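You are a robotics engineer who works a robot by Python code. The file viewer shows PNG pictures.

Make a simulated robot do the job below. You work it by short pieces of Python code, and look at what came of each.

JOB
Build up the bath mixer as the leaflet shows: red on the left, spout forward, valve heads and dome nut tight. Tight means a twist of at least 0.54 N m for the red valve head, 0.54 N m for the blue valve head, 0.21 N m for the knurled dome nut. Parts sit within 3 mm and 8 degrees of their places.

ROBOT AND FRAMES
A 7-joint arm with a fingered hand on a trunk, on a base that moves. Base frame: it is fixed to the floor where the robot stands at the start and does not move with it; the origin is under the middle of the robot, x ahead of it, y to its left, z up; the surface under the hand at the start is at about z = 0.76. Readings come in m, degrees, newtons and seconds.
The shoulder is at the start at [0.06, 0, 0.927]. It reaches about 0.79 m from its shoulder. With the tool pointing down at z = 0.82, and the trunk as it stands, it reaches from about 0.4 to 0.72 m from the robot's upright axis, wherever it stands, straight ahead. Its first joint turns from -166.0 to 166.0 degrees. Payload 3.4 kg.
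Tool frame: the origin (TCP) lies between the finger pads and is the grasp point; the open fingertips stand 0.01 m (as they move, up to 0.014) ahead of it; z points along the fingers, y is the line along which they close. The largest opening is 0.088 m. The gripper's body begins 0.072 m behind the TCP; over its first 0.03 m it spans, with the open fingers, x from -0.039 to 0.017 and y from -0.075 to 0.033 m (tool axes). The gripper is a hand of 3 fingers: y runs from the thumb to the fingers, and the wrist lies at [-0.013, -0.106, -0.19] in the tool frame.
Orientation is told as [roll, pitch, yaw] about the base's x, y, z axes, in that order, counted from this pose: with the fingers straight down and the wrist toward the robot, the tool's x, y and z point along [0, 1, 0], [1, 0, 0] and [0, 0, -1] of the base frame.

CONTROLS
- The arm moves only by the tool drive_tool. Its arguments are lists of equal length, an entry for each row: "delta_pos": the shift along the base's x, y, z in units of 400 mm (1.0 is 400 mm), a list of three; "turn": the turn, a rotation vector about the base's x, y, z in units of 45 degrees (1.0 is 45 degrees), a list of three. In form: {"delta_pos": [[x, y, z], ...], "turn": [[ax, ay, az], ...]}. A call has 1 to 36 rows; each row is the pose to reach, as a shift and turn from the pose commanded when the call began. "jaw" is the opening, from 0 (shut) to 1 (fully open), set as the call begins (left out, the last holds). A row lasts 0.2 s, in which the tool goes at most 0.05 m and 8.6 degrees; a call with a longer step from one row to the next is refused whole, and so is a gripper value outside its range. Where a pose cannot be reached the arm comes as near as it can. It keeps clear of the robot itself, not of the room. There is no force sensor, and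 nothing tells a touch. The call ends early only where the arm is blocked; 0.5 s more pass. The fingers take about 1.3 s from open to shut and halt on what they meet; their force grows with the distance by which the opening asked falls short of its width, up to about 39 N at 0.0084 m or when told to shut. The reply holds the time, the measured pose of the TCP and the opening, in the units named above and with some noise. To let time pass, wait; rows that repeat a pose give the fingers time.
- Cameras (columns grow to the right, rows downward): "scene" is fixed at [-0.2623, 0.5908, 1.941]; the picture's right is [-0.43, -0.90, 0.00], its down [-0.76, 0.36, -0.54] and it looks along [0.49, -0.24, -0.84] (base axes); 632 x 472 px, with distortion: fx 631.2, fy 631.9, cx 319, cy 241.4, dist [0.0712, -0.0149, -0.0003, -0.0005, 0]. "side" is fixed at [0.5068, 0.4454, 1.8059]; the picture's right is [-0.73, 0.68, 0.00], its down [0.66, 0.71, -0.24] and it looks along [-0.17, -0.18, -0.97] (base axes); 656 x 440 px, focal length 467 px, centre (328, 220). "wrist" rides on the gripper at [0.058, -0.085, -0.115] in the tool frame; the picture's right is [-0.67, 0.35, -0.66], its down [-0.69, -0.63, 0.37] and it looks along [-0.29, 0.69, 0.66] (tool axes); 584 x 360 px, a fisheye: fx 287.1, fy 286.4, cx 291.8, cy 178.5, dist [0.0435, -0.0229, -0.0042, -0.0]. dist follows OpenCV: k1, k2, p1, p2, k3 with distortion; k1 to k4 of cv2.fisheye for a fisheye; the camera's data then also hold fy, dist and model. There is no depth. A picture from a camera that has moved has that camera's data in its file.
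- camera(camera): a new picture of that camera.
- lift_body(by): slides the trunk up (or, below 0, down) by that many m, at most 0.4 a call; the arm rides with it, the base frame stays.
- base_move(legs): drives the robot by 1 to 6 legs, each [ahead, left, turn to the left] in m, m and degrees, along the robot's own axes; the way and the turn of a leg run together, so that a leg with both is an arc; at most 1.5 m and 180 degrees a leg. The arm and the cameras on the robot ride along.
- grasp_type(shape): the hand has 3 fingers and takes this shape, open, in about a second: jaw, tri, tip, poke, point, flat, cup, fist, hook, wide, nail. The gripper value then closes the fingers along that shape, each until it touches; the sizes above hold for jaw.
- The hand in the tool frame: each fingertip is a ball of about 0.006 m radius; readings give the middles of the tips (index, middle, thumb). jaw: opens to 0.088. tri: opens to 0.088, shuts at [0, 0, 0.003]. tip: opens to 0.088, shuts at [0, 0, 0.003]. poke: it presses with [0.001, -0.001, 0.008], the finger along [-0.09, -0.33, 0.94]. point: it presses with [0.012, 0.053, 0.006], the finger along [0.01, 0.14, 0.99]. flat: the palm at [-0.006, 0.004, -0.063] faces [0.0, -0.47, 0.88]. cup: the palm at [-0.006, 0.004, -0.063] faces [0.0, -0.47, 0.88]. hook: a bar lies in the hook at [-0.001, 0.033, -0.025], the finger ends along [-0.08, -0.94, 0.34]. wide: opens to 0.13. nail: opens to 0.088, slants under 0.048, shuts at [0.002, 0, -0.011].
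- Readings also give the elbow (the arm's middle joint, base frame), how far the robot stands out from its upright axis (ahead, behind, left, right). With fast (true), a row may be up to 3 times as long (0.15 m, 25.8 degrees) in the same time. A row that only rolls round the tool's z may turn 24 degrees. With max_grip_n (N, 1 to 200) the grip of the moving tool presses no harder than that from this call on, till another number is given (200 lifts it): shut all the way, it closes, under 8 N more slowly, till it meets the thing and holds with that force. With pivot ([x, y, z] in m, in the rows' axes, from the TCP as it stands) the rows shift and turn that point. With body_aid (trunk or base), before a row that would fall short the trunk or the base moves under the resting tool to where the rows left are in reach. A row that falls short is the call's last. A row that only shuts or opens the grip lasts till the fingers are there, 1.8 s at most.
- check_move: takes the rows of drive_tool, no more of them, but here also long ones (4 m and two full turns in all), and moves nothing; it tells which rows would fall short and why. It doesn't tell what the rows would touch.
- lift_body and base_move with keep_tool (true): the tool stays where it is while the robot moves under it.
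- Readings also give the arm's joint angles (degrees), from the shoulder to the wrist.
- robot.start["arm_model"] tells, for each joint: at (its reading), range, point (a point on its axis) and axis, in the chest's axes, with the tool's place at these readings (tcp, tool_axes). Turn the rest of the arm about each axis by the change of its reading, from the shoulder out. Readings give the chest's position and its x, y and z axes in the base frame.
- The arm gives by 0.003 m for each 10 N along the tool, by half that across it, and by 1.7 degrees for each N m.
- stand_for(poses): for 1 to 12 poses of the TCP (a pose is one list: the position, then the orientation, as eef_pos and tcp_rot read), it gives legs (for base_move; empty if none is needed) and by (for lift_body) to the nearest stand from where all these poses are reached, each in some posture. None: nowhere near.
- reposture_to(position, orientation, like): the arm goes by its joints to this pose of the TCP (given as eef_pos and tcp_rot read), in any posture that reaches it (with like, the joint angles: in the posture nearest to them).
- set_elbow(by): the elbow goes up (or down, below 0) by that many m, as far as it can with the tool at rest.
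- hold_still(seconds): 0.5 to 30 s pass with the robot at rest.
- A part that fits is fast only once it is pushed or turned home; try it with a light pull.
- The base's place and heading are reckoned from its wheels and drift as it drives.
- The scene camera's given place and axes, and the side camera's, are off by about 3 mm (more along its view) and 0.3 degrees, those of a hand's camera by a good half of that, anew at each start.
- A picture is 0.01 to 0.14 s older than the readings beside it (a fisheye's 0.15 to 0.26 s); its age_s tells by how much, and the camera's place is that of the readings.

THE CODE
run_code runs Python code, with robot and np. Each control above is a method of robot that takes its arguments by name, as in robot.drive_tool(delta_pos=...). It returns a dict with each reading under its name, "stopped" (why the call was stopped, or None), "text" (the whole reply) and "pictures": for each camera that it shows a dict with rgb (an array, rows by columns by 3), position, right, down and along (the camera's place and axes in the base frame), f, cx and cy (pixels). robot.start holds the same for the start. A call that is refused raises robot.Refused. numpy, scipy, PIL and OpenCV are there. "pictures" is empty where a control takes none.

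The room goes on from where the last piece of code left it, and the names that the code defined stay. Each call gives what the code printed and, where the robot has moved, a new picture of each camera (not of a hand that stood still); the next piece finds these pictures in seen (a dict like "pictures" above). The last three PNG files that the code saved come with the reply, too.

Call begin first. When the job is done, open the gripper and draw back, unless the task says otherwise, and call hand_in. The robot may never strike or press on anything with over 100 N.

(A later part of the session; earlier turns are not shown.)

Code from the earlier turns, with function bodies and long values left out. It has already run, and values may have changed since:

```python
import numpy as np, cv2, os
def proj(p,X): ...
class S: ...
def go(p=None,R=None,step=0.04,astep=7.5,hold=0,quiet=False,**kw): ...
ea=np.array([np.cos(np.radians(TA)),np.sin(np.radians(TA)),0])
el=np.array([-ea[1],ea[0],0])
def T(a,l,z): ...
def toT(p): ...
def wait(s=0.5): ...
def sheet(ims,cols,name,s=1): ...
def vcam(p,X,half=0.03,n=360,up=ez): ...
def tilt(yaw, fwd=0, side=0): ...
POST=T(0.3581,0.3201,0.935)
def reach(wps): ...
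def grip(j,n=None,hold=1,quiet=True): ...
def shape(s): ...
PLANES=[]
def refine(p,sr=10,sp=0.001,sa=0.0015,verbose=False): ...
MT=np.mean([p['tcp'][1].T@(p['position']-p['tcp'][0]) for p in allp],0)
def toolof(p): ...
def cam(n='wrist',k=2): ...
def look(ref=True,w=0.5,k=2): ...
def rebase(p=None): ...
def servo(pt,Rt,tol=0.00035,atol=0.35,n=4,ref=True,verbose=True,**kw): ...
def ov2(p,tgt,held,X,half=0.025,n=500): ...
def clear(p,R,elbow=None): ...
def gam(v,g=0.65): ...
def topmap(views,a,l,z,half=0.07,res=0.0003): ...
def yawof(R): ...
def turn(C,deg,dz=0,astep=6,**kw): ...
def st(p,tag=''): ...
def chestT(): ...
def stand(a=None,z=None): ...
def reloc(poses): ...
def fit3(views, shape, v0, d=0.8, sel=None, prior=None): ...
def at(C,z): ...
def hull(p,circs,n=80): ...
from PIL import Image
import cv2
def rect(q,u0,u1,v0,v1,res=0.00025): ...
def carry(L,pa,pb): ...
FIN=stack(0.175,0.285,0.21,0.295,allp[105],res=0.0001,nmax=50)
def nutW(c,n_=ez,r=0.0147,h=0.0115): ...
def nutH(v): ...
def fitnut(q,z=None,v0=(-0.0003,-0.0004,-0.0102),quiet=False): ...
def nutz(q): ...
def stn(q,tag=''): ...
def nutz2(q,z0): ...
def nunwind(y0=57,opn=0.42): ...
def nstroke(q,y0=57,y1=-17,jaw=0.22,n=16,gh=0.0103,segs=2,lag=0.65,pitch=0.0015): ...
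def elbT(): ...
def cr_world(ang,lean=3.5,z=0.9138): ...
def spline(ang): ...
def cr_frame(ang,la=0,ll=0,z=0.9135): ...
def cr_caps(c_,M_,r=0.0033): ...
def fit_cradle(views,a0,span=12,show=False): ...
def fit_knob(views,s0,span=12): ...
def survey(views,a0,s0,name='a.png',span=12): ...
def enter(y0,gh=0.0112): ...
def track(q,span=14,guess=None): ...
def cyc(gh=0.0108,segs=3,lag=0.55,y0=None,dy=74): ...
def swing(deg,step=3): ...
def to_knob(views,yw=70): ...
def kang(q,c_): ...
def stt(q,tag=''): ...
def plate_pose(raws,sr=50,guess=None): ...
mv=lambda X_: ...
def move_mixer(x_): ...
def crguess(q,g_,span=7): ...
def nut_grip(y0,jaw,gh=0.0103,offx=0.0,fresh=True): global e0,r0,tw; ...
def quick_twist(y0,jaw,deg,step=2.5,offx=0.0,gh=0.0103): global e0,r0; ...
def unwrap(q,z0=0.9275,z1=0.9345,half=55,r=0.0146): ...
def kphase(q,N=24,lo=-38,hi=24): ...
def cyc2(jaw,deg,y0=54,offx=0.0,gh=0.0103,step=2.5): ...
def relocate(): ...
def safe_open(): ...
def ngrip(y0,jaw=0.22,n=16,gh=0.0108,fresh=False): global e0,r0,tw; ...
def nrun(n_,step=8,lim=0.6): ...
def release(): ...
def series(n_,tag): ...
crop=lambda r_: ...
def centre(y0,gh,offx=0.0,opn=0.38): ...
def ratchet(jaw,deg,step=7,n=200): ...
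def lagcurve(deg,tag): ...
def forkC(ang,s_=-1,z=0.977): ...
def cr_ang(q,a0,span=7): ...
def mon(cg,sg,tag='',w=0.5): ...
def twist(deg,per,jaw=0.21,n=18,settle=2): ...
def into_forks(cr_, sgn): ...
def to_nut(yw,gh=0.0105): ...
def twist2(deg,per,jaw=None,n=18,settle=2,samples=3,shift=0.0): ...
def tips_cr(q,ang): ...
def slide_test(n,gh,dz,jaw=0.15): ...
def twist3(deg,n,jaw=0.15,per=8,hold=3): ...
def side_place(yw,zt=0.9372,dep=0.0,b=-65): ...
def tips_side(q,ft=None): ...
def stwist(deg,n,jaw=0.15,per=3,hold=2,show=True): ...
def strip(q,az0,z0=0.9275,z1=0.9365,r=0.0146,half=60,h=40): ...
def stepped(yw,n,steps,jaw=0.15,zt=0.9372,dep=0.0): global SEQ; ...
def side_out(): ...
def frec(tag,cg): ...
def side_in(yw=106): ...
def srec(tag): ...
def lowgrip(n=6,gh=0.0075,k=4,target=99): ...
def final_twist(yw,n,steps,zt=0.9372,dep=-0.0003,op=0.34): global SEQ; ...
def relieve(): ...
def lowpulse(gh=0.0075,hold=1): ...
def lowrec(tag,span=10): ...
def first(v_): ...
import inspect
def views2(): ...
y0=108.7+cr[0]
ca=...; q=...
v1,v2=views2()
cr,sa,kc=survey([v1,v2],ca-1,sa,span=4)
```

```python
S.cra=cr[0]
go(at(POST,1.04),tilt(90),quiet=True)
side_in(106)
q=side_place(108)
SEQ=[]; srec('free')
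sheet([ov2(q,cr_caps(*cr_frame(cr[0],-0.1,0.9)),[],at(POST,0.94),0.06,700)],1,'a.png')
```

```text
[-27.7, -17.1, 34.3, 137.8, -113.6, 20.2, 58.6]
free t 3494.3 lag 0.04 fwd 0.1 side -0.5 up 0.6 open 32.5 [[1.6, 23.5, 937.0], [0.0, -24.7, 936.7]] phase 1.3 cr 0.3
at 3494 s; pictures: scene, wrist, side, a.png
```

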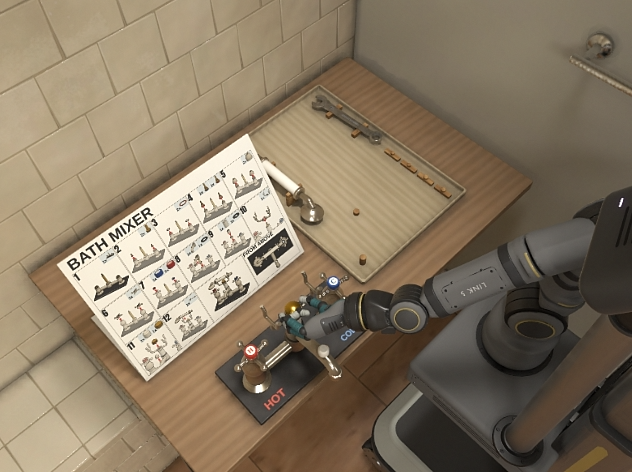

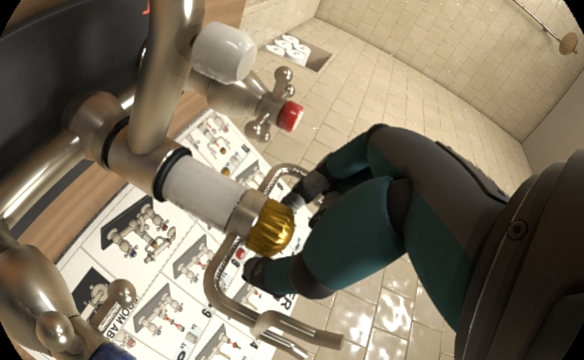

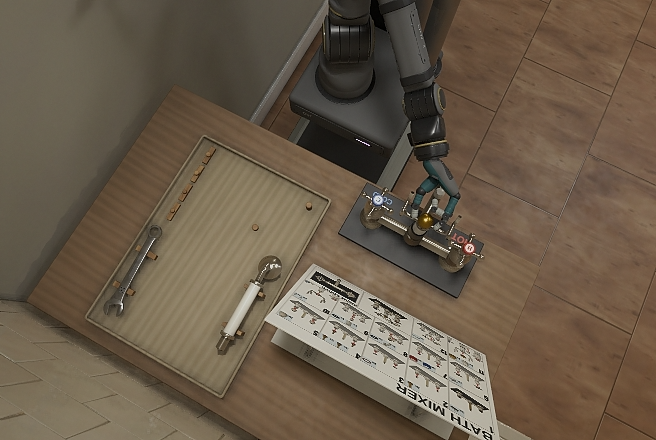

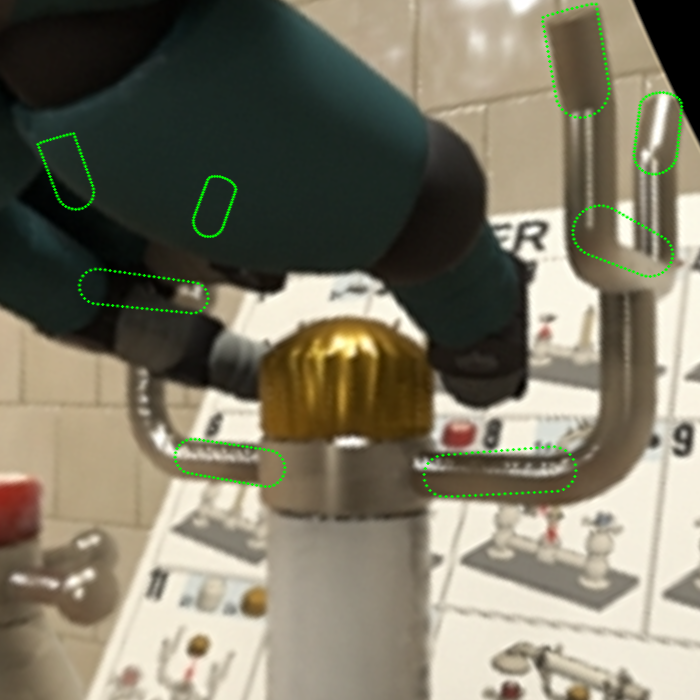

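```python
final_twist(108.5,21,[-2.5]*4+[-1.5,0],op=0.34)
```

```text
free t 3495.7 lag 0.05 fwd 0.4 side -0.3 up 0.2 open 32.5 [[1.7, 23.7, 936.8], [-0.0, -24.5, 936.2]] phase 1.6 cr 0.5
0 t 3497.8 lag -0.07 fwd 1.0 side -0.5 up -0.4 open 19.5 [[1.5, 17.2, 938.0], [0.6, -17.3, 936.7]] phase 1.4 cr 0.5
-2.5 t 3499.1 lag 0.27 fwd 1.0 side -0.2 up -0.4 open 19.2 [[1.8, 17.0, 936.3], [0.5, -17.0, 936.8]] phase 1.7 cr 0.3
-5.0 t 3500.2 lag 0.42 fwd 1.2 side 0.2 up -0.1 open 18.3 [[1.0, 16.2, 937.1], [0.8, -18.6, 937.5]] phase 1.7 cr 0.8
-7.5 t 3501.2 lag 0.73 fwd 1.2 side 0.6 up -0.1 open 17.9 [[1.1, 16.6, 937.1], [0.8, -18.2, 937.5]] phase 2.1 cr 0.3
-10.0 t 3502.4 lag 0.71 fwd 1.0 side 0.8 up -0.3 open 17.9 [[1.2, 17.4, 936.6], [1.2, -18.0, 937.7]] phase 1.1 cr -0.5
-11.5 t 3503.8 lag 0.40 fwd 1.6 side 0.8 up -0.1 open 17.9 [[2.1, 17.4, 936.3], [1.2, -17.2, 935.9]] phase 1.6 cr -0.5
-11.5 t 3504.3 lag 0.40 fwd 1.6 side 0.8 up -0.1 open 17.9 [[1.3, 16.7, 936.5], [1.2, -17.2, 935.8]] phase 1.6 cr -0.5
open t 3506.2 lag 0.08 fwd 0.1 side 0.2 up -0.5 open 27.3 [[0.9, 21.3, 935.9], [-0.3, -21.0, 936.2]] phase 2.0 cr 0.0
twists N m [-0.02, -0.09, 0.11, 0.2, 0.38, 0.37, 0.19, 0.19, 0.0]
at 3506 s; pictures: scene, wrist, side, a.png
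```

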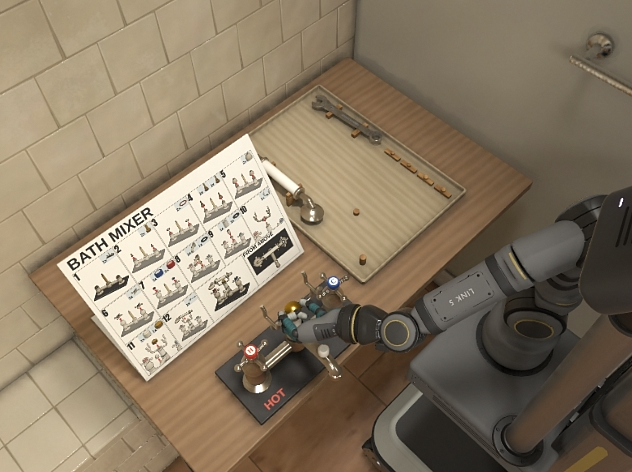

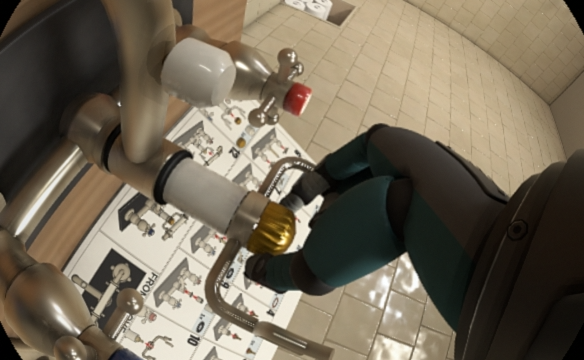

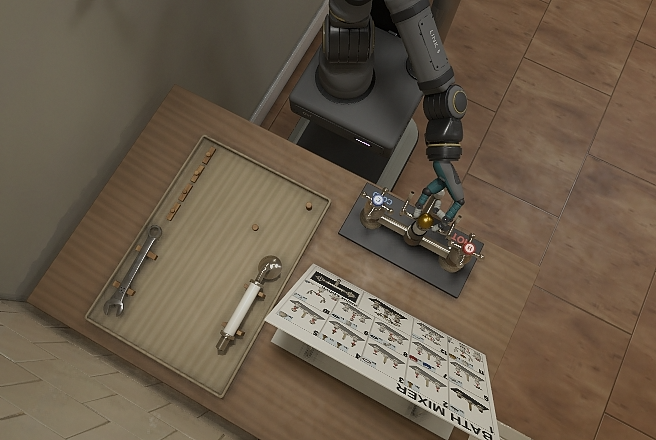

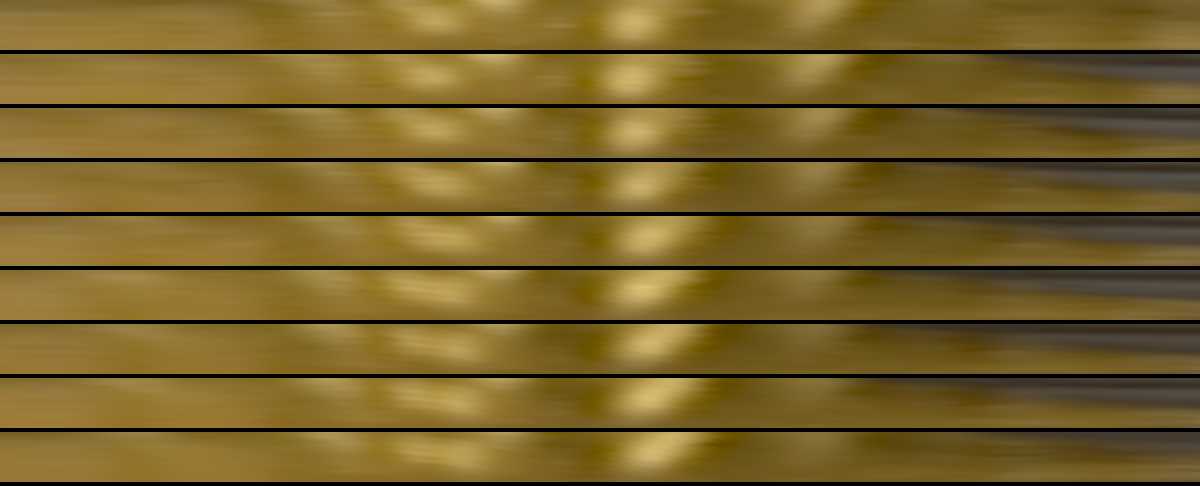

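```python
turn(at(POST,0),6,astep=2.5); srec('back')
side_out()
shape('tri'); grip(0.42,n=15)
v1,v2=views2()
cr,sa,kc=survey([v1,v2],-1,-2.2,span=4)
print('phase',kphase(v1),kphase(v2))
```

```text
back t 3507.8 lag 0.31 fwd 1.0 side 0.2 up -0.4 open 27.3 [[1.9, 21.3, 936.0], [0.6, -21.0, 936.4]] phase 1.7 cr 0.3
[-55.7, 4.3, -21.0, 84.3, 30.2, 67.1, -52.1]
cradle ang -0.3 lean a 0.6 l 0.8 score 0.50
spout ang -2.2 r 80.2 knob z 882.7 score 0.81
phase (np.float64(1.4331357359361565), np.float64(0.010582360045619695), 19) (np.float64(5.1118567720087436), np.float64(0.016755806462241632), 23)
at 3521 s; pictures: scene, wrist, side, a.png
```

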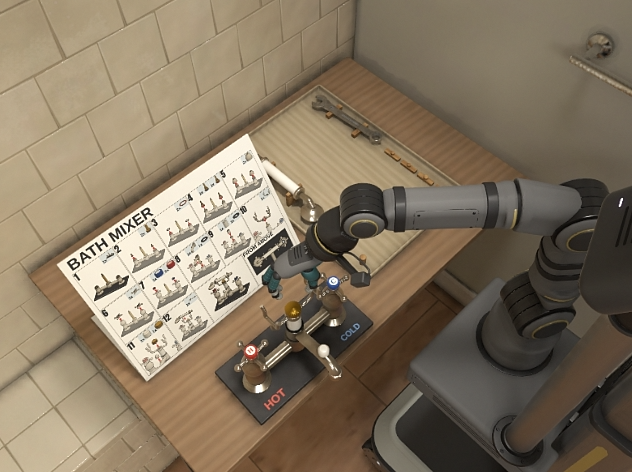

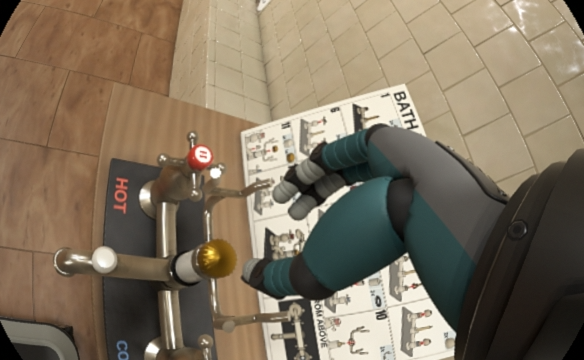

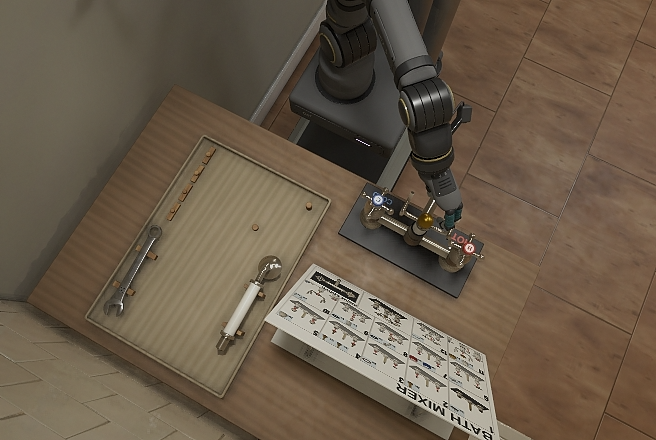

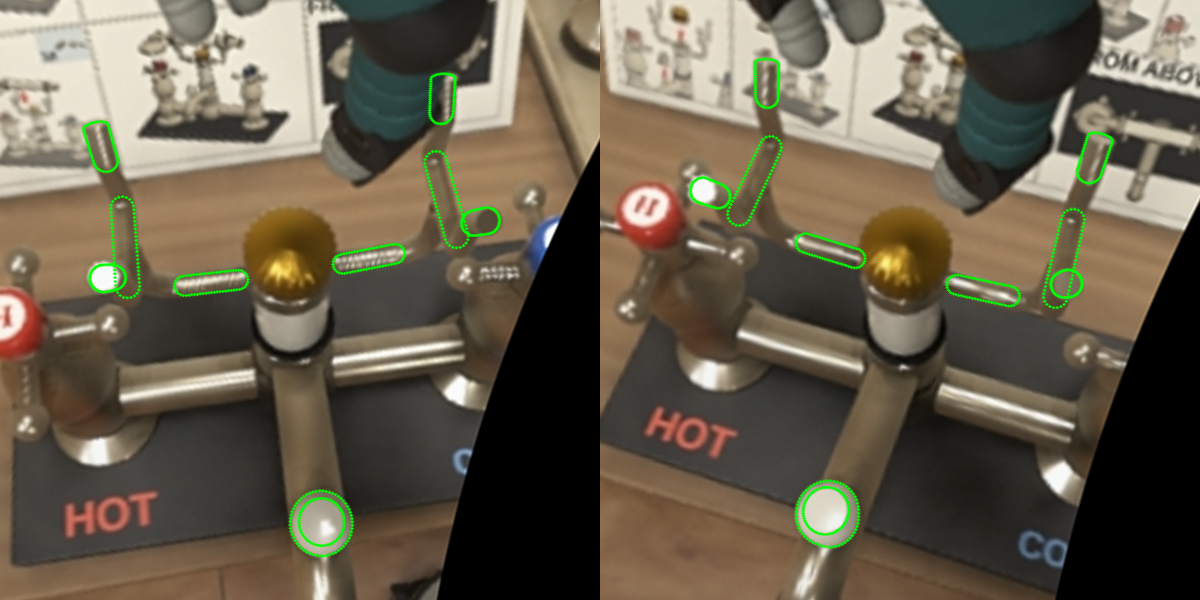

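```python
q=enter(42,0.0125); print(kphase(q)); q=look(); print(kphase(q))
go(at(POST,1.018),S.R,step=0.02,quiet=True)
NUTREF=q
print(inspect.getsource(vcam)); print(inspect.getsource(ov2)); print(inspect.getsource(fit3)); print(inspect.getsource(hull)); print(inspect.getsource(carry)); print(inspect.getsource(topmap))
print(type(FIN), getattr(FIN,'shape',None) if not isinstance(FIN,dict) else FIN.keys())
```

```text
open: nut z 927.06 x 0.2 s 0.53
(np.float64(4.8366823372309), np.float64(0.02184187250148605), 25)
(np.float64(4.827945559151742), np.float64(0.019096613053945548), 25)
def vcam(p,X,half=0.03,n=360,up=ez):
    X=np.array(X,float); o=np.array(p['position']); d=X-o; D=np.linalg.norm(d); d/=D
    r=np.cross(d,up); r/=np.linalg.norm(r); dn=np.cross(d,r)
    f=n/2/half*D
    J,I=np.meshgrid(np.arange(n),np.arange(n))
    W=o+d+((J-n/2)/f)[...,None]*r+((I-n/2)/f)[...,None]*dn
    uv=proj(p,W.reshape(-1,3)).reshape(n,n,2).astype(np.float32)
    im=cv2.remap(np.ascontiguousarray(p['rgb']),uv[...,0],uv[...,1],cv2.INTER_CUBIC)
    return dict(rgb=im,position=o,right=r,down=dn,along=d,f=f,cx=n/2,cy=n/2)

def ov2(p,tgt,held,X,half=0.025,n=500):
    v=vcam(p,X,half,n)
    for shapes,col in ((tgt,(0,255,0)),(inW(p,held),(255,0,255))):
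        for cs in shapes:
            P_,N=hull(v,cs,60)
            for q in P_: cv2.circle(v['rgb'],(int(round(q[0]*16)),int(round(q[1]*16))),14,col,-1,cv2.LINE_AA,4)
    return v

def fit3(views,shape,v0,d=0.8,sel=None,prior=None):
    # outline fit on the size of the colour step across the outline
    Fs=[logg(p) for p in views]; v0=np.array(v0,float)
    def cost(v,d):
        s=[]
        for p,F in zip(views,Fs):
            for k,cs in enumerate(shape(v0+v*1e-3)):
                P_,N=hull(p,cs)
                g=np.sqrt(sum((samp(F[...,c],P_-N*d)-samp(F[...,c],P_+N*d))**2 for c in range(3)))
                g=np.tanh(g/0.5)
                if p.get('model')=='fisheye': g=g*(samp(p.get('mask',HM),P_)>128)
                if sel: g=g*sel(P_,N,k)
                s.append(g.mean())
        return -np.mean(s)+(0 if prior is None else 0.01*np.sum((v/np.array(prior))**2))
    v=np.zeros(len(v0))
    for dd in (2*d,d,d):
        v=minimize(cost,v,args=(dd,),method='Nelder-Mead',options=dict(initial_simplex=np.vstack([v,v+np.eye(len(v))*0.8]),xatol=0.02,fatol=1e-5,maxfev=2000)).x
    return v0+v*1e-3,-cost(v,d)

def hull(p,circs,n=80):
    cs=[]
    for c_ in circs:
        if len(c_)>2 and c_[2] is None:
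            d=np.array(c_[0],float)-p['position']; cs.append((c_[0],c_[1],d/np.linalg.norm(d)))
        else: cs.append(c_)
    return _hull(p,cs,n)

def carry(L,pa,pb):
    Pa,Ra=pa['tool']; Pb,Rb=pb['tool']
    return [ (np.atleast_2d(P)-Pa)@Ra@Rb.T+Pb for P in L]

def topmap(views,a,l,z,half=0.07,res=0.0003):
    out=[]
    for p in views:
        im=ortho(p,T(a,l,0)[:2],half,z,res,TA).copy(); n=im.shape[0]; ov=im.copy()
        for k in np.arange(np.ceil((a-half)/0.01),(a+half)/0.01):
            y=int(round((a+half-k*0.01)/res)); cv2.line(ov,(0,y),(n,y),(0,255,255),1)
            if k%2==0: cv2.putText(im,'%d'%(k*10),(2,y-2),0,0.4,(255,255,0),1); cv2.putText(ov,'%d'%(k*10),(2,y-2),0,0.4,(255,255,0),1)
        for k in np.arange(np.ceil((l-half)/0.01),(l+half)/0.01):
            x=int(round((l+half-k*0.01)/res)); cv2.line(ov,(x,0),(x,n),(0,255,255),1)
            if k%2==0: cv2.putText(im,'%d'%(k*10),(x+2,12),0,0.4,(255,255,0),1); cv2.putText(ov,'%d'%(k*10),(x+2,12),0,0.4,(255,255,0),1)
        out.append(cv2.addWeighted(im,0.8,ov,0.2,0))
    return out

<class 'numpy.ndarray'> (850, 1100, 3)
at 3527 s; pictures: scene, wrist, side
```

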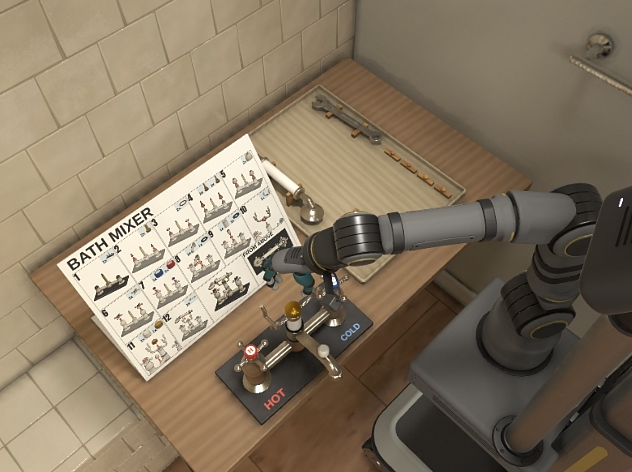

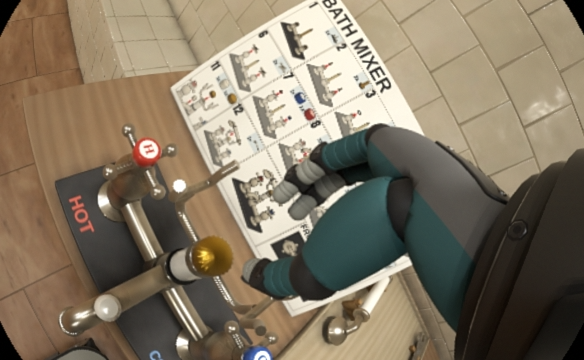

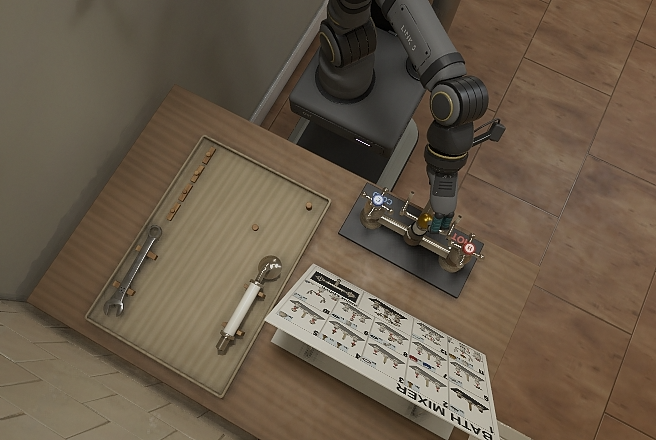

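```python
Image.fromarray(np.clip(FIN,0,255).astype(np.uint8)).save('a.png')
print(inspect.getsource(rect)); print(PLANES[0][:5] ); print(len(PLANES)); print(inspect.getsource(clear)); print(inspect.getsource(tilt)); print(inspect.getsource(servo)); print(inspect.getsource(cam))
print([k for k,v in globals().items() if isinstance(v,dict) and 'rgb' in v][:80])
```

```text
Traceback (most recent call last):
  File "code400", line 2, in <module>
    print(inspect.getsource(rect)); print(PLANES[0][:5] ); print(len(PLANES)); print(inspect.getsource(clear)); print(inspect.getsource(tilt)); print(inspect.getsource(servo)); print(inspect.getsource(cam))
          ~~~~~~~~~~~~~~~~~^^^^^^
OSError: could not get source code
at 3527 s; pictures: a.png
```

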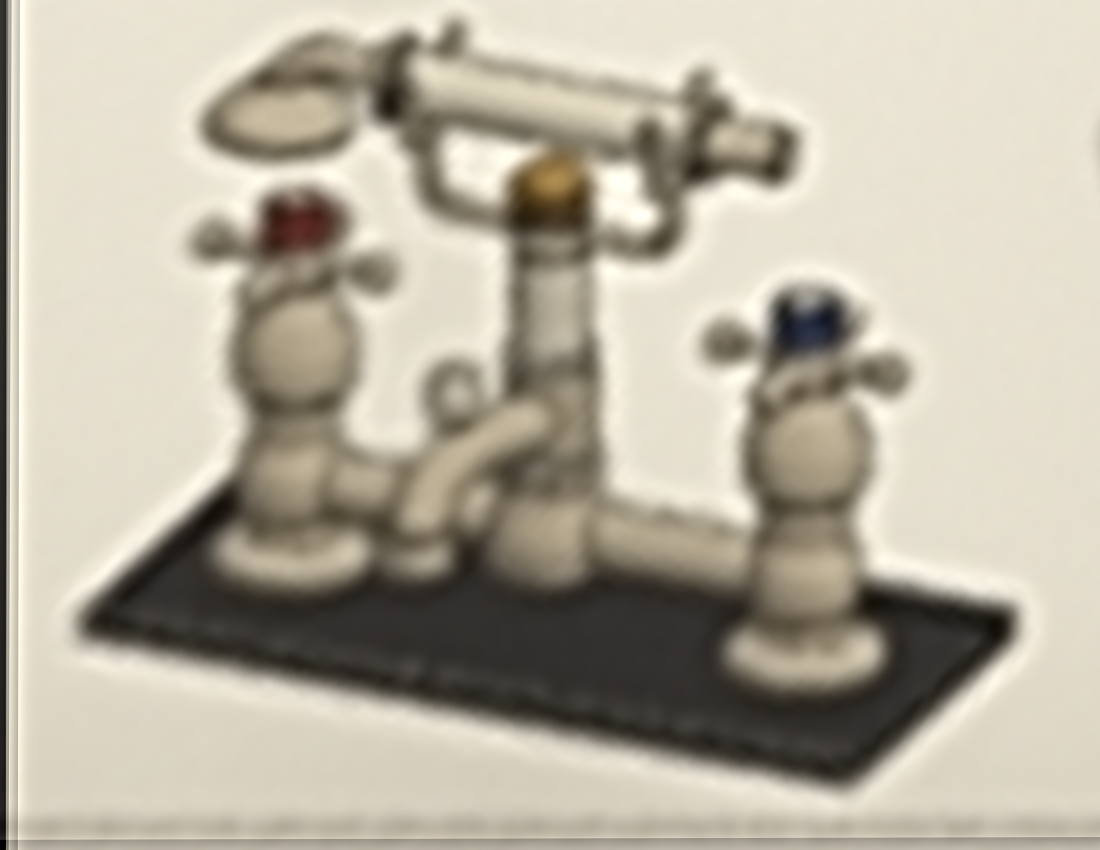

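```python
print(S.last['joint angles'], chestT())
cands=[(T(0.43,0.17,1.04),tilt(45)),(T(0.50,0.03,1.02),tilt(70)),(T(0.58,0.0,0.92),tilt(108.7)),(T(0.63,0.02,0.88),tilt(108.7)),(T(0.62,0.078,0.86),tilt(108.7)),(T(0.62,0.078,0.795),tilt(108.7))]
r=reach(cands); print(r)
for c in cands: print(toT(c[0]).round(3),clear(*c))
sheet([vcam(cam('side'),T(0.63,0.078,0.79),0.14,600),vcam(cam('scene'),T(0.63,0.078,0.79),0.14,600)],2,'a.png')
```

```text
[-57.0, -2.5, -3.8, 95.6, -21.2, 55.7, 36.8] [-0.0117  0.0011  0.9273]
(False, 'would fall short: row 3, 4, 5, 6 (row 3: the arm is stretched; short by 0.009 m and 3.0 degrees; no clear posture reaches the last pose from here; it does with the base 0.1 m ahead and 0.0 to the left; it does with the tool turned by [27.0, -13.0, 0.0] degrees about the base axes; with body_aid the robot looks for a place from which the rows are in reach)\nfingertips at the last pose, as now bent (base frame): [[0.547, 0.296, 0.791], [0.56, 0.299, 0.791], [0.57, 0.251, 0.792]]')
[0.43 0.17 1.04] {'cam': np.float64(0.312), 'wrist': np.float64(0.314), 'body': np.float64(0.226), 'fore': np.float64(0.324), 'tips': np.float64(0.143)}
[0.5  0.03 1.02] {'cam': np.float64(0.278), 'wrist': np.float64(0.291), 'body': np.float64(0.2), 'fore': np.float64(0.301), 'tips': np.float64(0.112)}
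[ 0.58 -0.    0.92] {'cam': np.float64(0.232), 'wrist': np.float64(0.219), 'body': np.float64(0.148), 'fore': np.float64(0.228), 'tips': np.float64(0.082)}
[0.63 0.02 0.88] {'cam': np.float64(0.191), 'wrist': np.float64(0.183), 'body': np.float64(0.122), 'fore': np.float64(0.19), 'tips': np.float64(0.062)}
[0.62  0.078 0.86 ] {'cam': np.float64(0.135), 'wrist': np.float64(0.123), 'body': np.float64(0.064), 'fore': np.float64(0.133), 'tips': np.float64(0.004)}
[0.62  0.078 0.795] {'cam': np.float64(0.128), 'wrist': np.float64(0.12), 'body': np.float64(0.064), 'fore': np.float64(0.13), 'tips': np.float64(0.004)}
at 3527 s; pictures: scene, wrist, side, a.png
```

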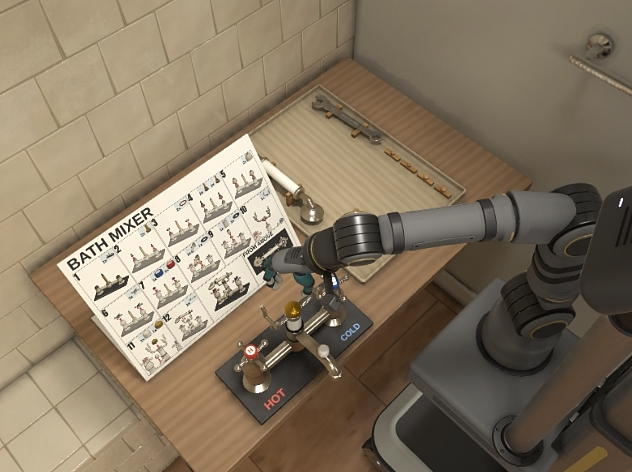

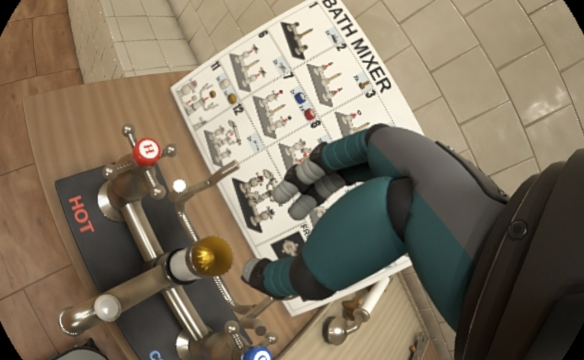

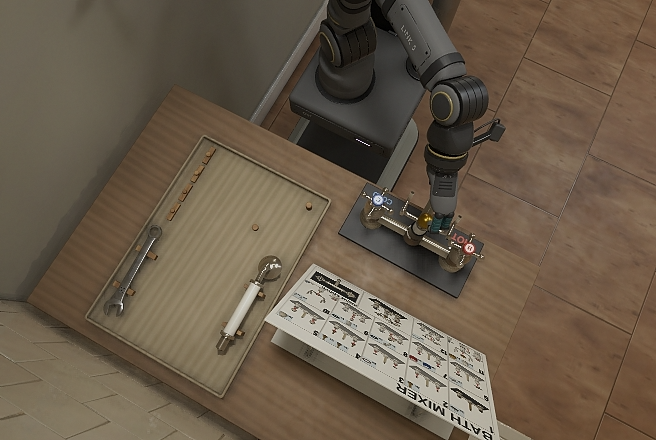

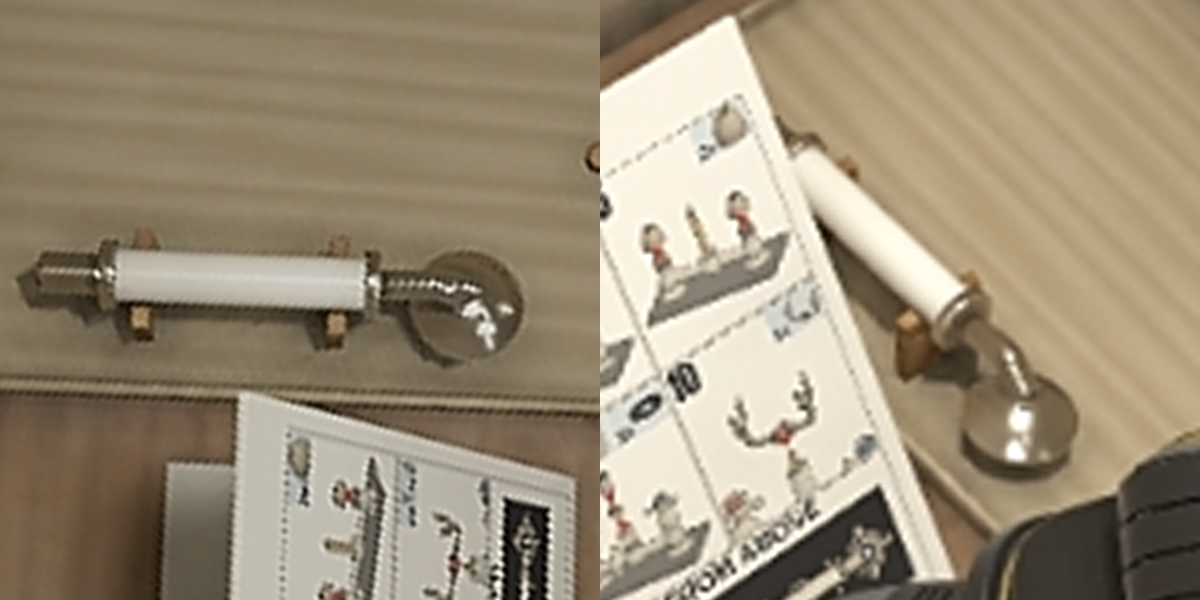

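```python
go(at(POST,1.05),tilt(45),quiet=True)
stand(a=0.058)
print(toT(S.p))
reloc([(at(POST,1.04),tilt(45)),(at(POST,1.04),tilt(20)),(at(POST,1.04)+0.03*ea-0.05*el,tilt(30))])
q=look(); st(q); print(S.last['joint angles'])
r=reach(cands); print(r)
```

```text
base None
chest [0.0564 0.0009 0.9277]
[0.4099 0.3218 1.0485]
104 0.03 [ 0.9 -0.6  3. ] [ 0.14 -0.2  -0.02]
142 0.037 [ 0.6 -0.5  2.5] [-0.01 -0.14 -0.02]
147 0.036 [ 0.1 -1.1  2.3] [-0.05 -0.19  0.01]
G [ 0.     0.    -0.184] g [ 0.0003 -0.0006  0.0006] chest T [0.0563 0.     0.9302]
 yaw 30.0 e [-1.16  0.34 -2.07] rot [-0.13 -0.07 -0.07] bottom z 1030.0 open 0.0375 lm 146
[-54.7, -13.5, 2.1, 102.3, -27.5, 66.1, 51.2]
(True, 'every row is in reach\nfingertips at the last pose, as now bent (base frame): [[0.546, 0.296, 0.791], [0.56, 0.3, 0.79], [0.569, 0.251, 0.792]]')
at 3535 s; pictures: scene, wrist, side
```

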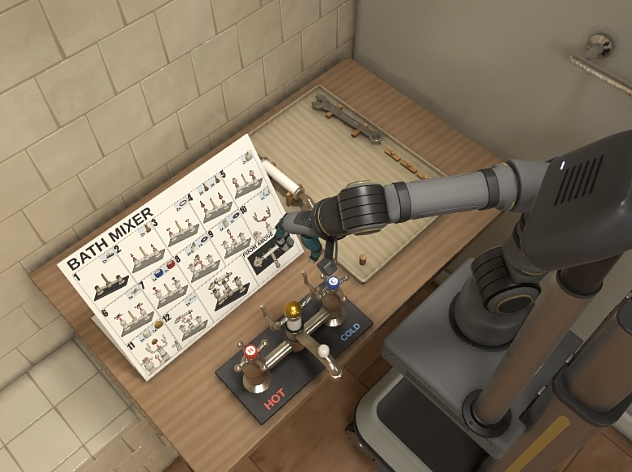

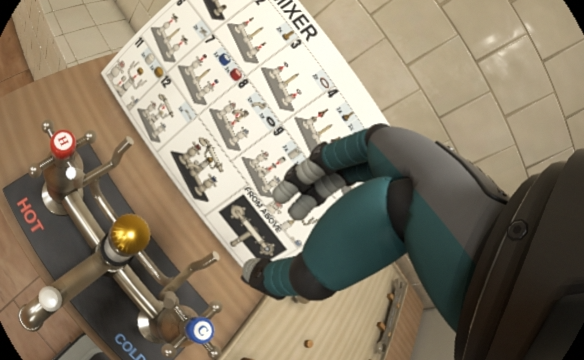

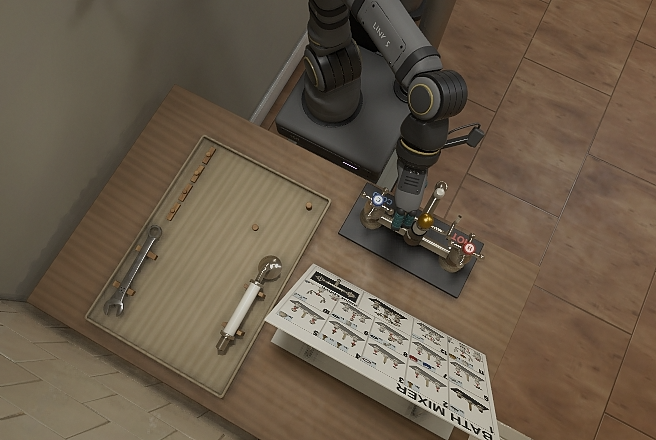

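```python
rebase(q)
wps=[(T(0.43,0.17,1.04),tilt(25)),(T(0.49,0.09,0.98),tilt(10)),(T(0.50,0.09,0.86),tilt(0)),(T(0.495,0.095,0.825),tilt(-10)),(T(0.49,0.095,0.825),tilt(-20))]
print(reach(wps))
for c in wps: print(toT(c[0]).round(3),{k:float(v) for k,v in clear(*c).items()}, toT(c[0]+c[1]@MT).round(3))
```

```text
(True, 'every row is in reach\nfingertips at the last pose, as now bent (base frame): [[0.459, 0.247, 0.823], [0.454, 0.234, 0.823], [0.41, 0.257, 0.824]]')
[0.43 0.17 1.04] {'cam': 0.302, 'wrist': 0.324, 'body': 0.232, 'fore': 0.334, 'tips': 0.137} [0.341 0.218 1.152]
[0.49 0.09 0.98] {'cam': 0.207, 'wrist': 0.25, 'body': 0.164, 'fore': 0.26, 'tips': 0.087} [0.417 0.159 1.092]
[0.5  0.09 0.86] {'cam': 0.127, 'wrist': 0.178, 'body': 0.097, 'fore': 0.188, 'tips': 0.069} [0.44  0.171 0.972]
[0.495 0.095 0.825] {'cam': 0.101, 'wrist': 0.157, 'body': 0.08, 'fore': 0.167, 'tips': 0.058} [0.45  0.185 0.937]
[0.49  0.095 0.825] {'cam': 0.091, 'wrist': 0.154, 'body': 0.08, 'fore': 0.164, 'tips': 0.06} [0.461 0.192 0.937]
at 3535 s; pictures: scene, wrist, side
```

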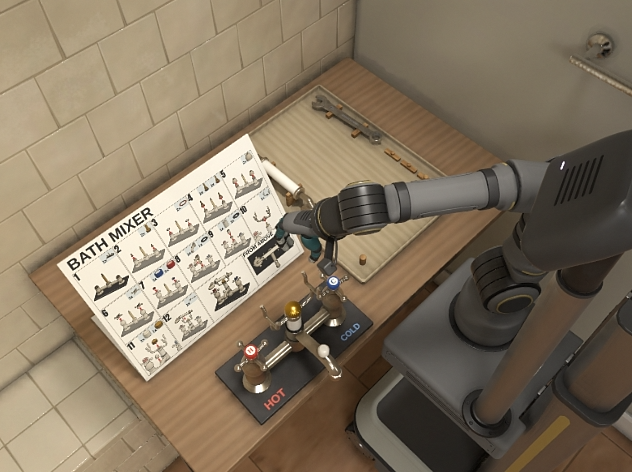

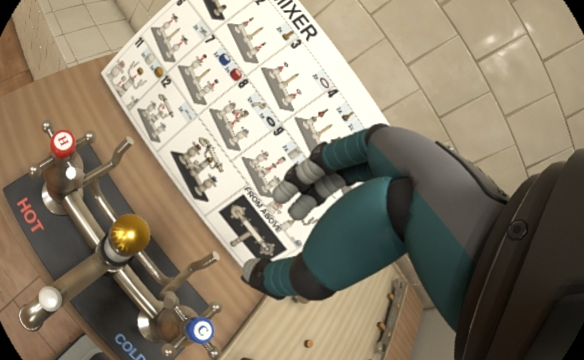

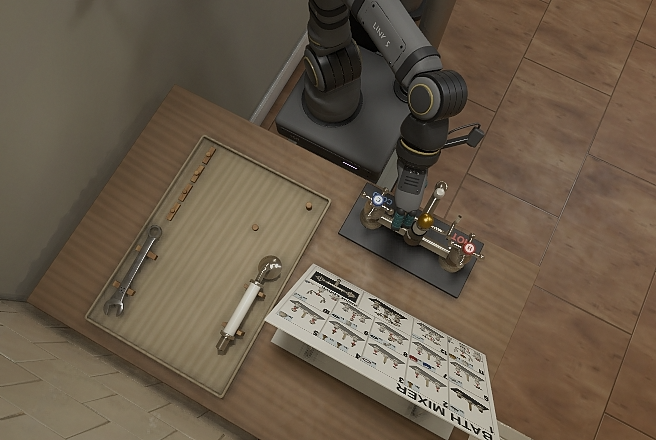

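```python
LV=[]
for w_ in wps[:4]:
    go(*w_,quiet=True,step=0.03); 
    if toT(w_[0])[2]<0.9: LV.append(look()); print(LV[-1]['nlm'],S.last['joint angles'],toT(np.array(S.last['elbow'])).round(2))
O_,e1_,e2_=PLANES[0][:3]
def panel(q,u0,v0,w,h,res): return rect(q,O_+u0*e1_+v0*e2_,e1_,e2_,w,h,res)
print(type(panel(LV[0],0.30,0.20,0.12,0.10,0.0001)[0]),panel(LV[0],0.30,0.20,0.12,0.10,0.0001)[0].shape)
def rectc(q,u0,v0,w,h,res):
    U,V=np.meshgrid(u0+np.arange(int(w/res))*res,v0+np.arange(int(h/res))*res)
    W=O_+U[...,None]*e1_+V[...,None]*e2_; uv=proj(q,W.reshape(-1,3)).reshape(U.shape+(2,)).astype(np.float32)
    return cv2.remap(np.ascontiguousarray(q['rgb']).astype(np.float32),uv[...,0],uv[...,1],cv2.INTER_LANCZOS4)
im=rectc(LV[-1],0.30,0.20,0.12,0.10,0.0001)
Image.fromarray(np.clip(im,0,255).astype(np.uint8)).save('a.png')
```

```text
13 [-36.5, -2.8, -14.9, 125.9, -43.3, 34.6, 71.5] [0.14 0.01 1.19]
7 [-37.7, 3.4, -12.7, 126.0, -49.7, 37.9, 90.8] [0.16 0.02 1.19]
<class 'numpy.ndarray'> (1000, 1200)
at 3541 s; pictures: scene, wrist, side, a.png
```

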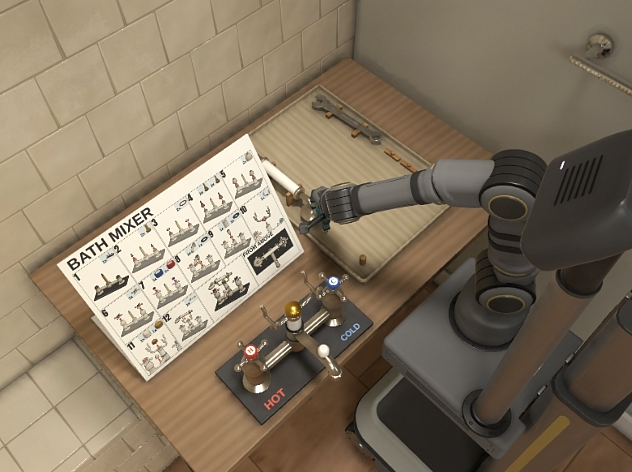

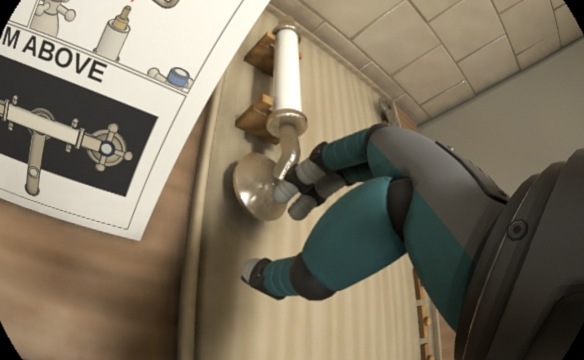

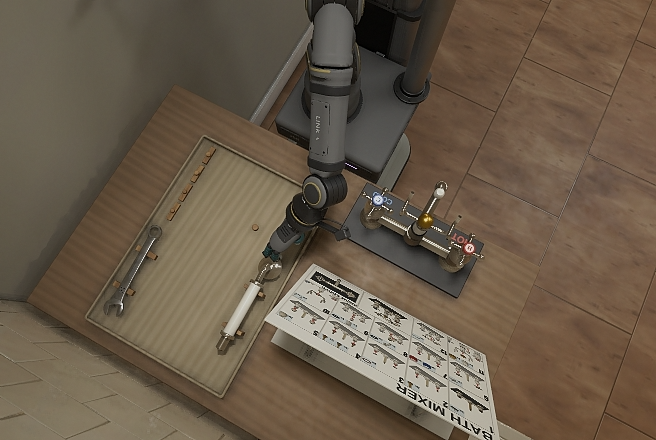

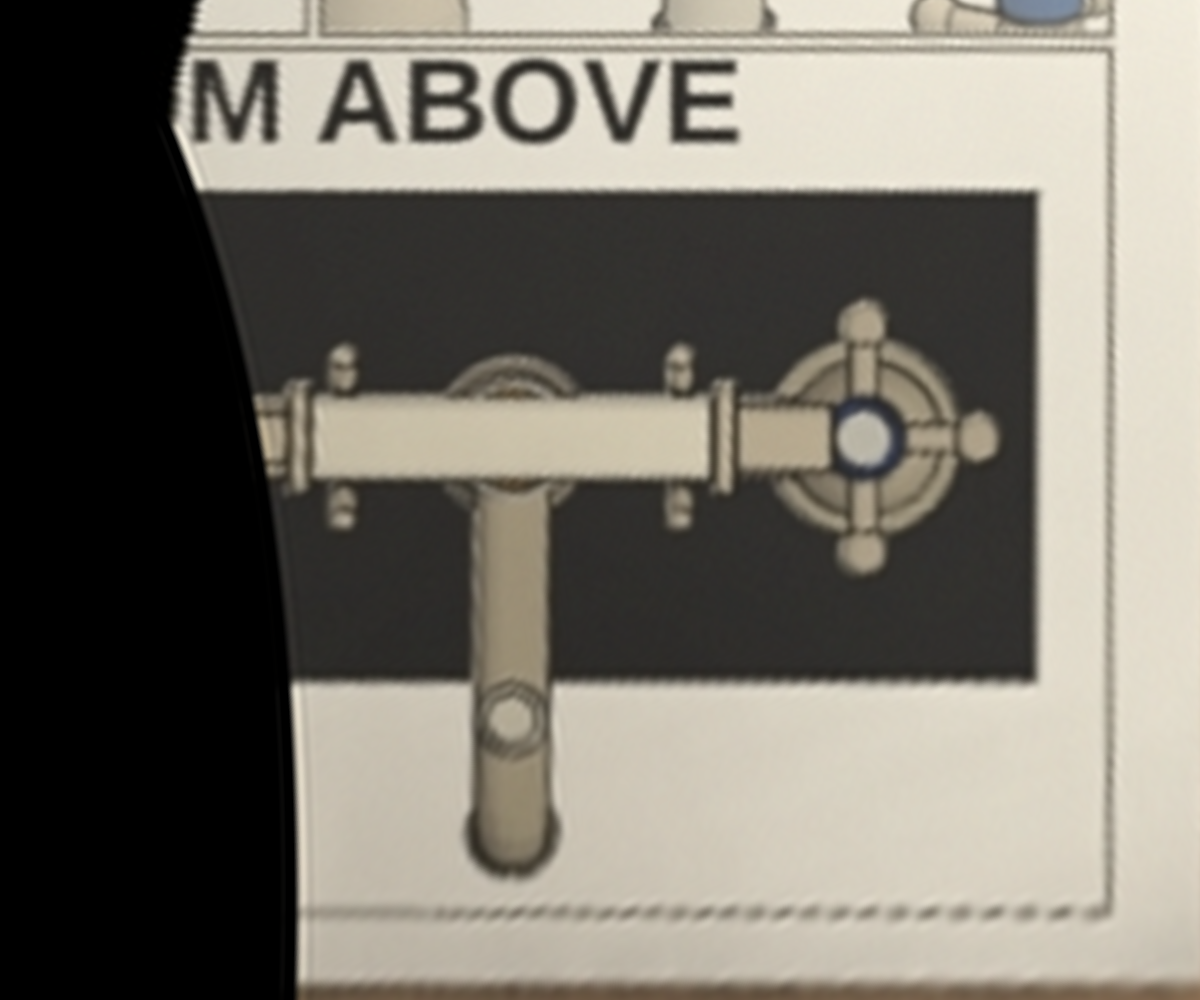

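```python
HV=[look(False)]
wps=[(T(0.50,0.08,0.88),tilt(5)),(T(0.56,0.04,0.88),tilt(40)),(T(0.62,0.05,0.86),tilt(75)),(T(0.63,0.06,0.855),tilt(108.7)),(T(0.69,0.05,0.855),tilt(108.7)),(T(0.57,0.05,0.855),tilt(108.7))]
print(reach(wps))
for c in wps: print(toT(c[0]).round(3),{k:float(v) for k,v in clear(*c).items()}, toT(c[0]+c[1]@MT).round(3))
```

```text
(False, 'would fall short: row 5 (row 5: the arm is stretched; short by 0.028 m and 0.0 degrees; another posture of the arm reaches the last pose; with body_aid the robot looks for a place from which the rows are in reach)\nfingertips at the last pose, as now bent (base frame): [[0.509, 0.253, 0.853], [0.523, 0.257, 0.853], [0.532, 0.208, 0.854]]')
[0.5  0.08 0.88] {'cam': 0.143, 'wrist': 0.193, 'body': 0.112, 'fore': 0.203, 'tips': 0.077} [0.433 0.156 0.992]
[0.56 0.04 0.88] {'cam': 0.142, 'wrist': 0.185, 'body': 0.111, 'fore': 0.195, 'tips': 0.08} [0.462 0.063 0.992]
[0.62 0.05 0.86] {'cam': 0.132, 'wrist': 0.153, 'body': 0.092, 'fore': 0.163, 'tips': 0.042} [0.526 0.013 0.972]
[0.63  0.06  0.855] {'cam': 0.149, 'wrist': 0.14, 'body': 0.082, 'fore': 0.15, 'tips': 0.022} [ 0.572 -0.023  0.967]
[0.69  0.05  0.855] {'cam': 0.155, 'wrist': 0.157, 'body': 0.097, 'fore': 0.152, 'tips': 0.032} [ 0.632 -0.033  0.967]
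[0.57  0.05  0.855] {'cam': 0.176, 'wrist': 0.159, 'body': 0.094, 'fore': 0.169, 'tips': 0.032} [ 0.512 -0.033  0.967]
at 3541 s; pictures: scene, wrist, side
```

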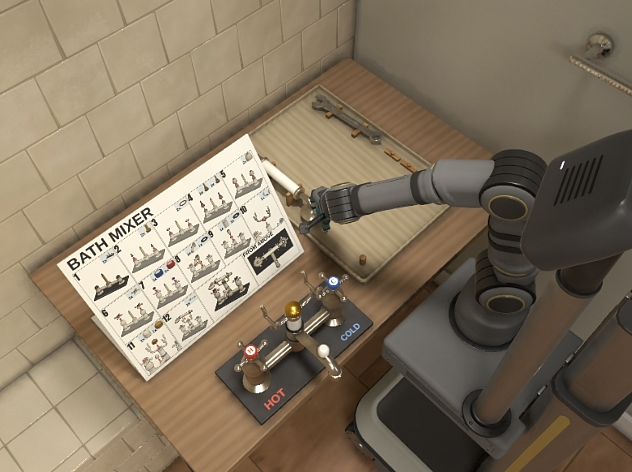

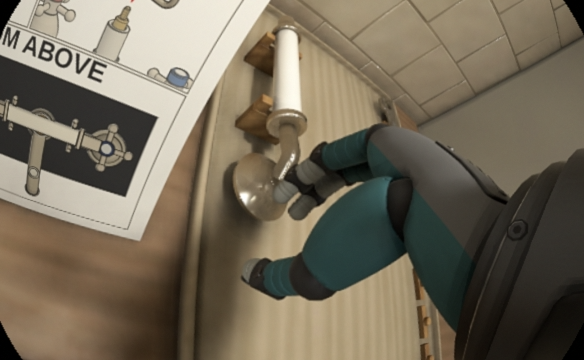

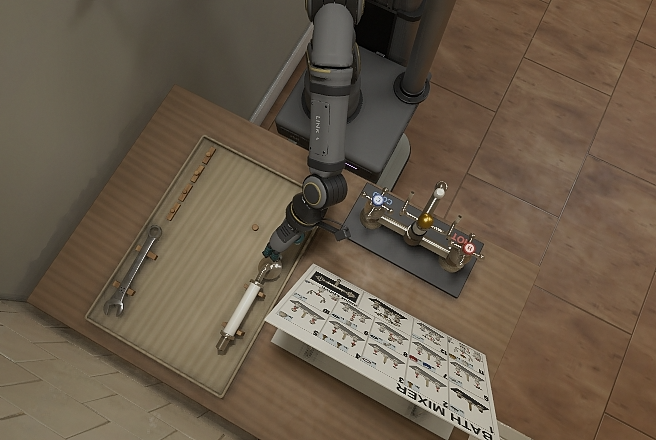

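```python
wps=[(T(0.50,0.08,0.88),tilt(5)),(T(0.56,0.04,0.88),tilt(40)),(T(0.62,0.05,0.86),tilt(75)),(T(0.645,0.05,0.855),tilt(108.7)),(T(0.59,0.04,0.855),tilt(108.7))]
assert reach(wps)[0]
for w_ in wps:
    go(*w_,quiet=True,step=0.03); wait(0.5); raw=cam(); q=refine(raw); raw['tool']=toolof(raw); q['tool']=toolof(q)
    print(q['nlm'],round(q['rms'],3),((q['tool'][0]-raw['tool'][0])*1000).round(1),S.last['joint angles'])
    HV.append(raw); raw['ref']=q
sheet([gam(vcam(q,T(0.64,0.078,0.79),0.13,500),0.8) for q in HV],3,'a.png')
```

```text
14 0.049 [-0.4  0.1 -0.4] [-34.9, -6.7, -16.4, 125.6, -37.7, 33.8, 58.4]
12 0.026 [ 0.4  0.1 -0.1] [-29.4, 6.6, -32.6, 112.3, 34.2, 31.9, -47.9]
4 9 [0. 0. 0.] [-14.2, 32.1, -27.5, 83.1, 55.5, 62.4, -89.2]
0 9 [0. 0. 0.] [-1.9, 55.8, -19.3, 42.7, 52.1, 91.4, -103.1]
0 9 [0. 0. 0.] [-7.2, 39.9, -23.7, 71.1, 51.0, 85.2, -113.7]
at 3551 s; pictures: scene, wrist, side, a.png
```

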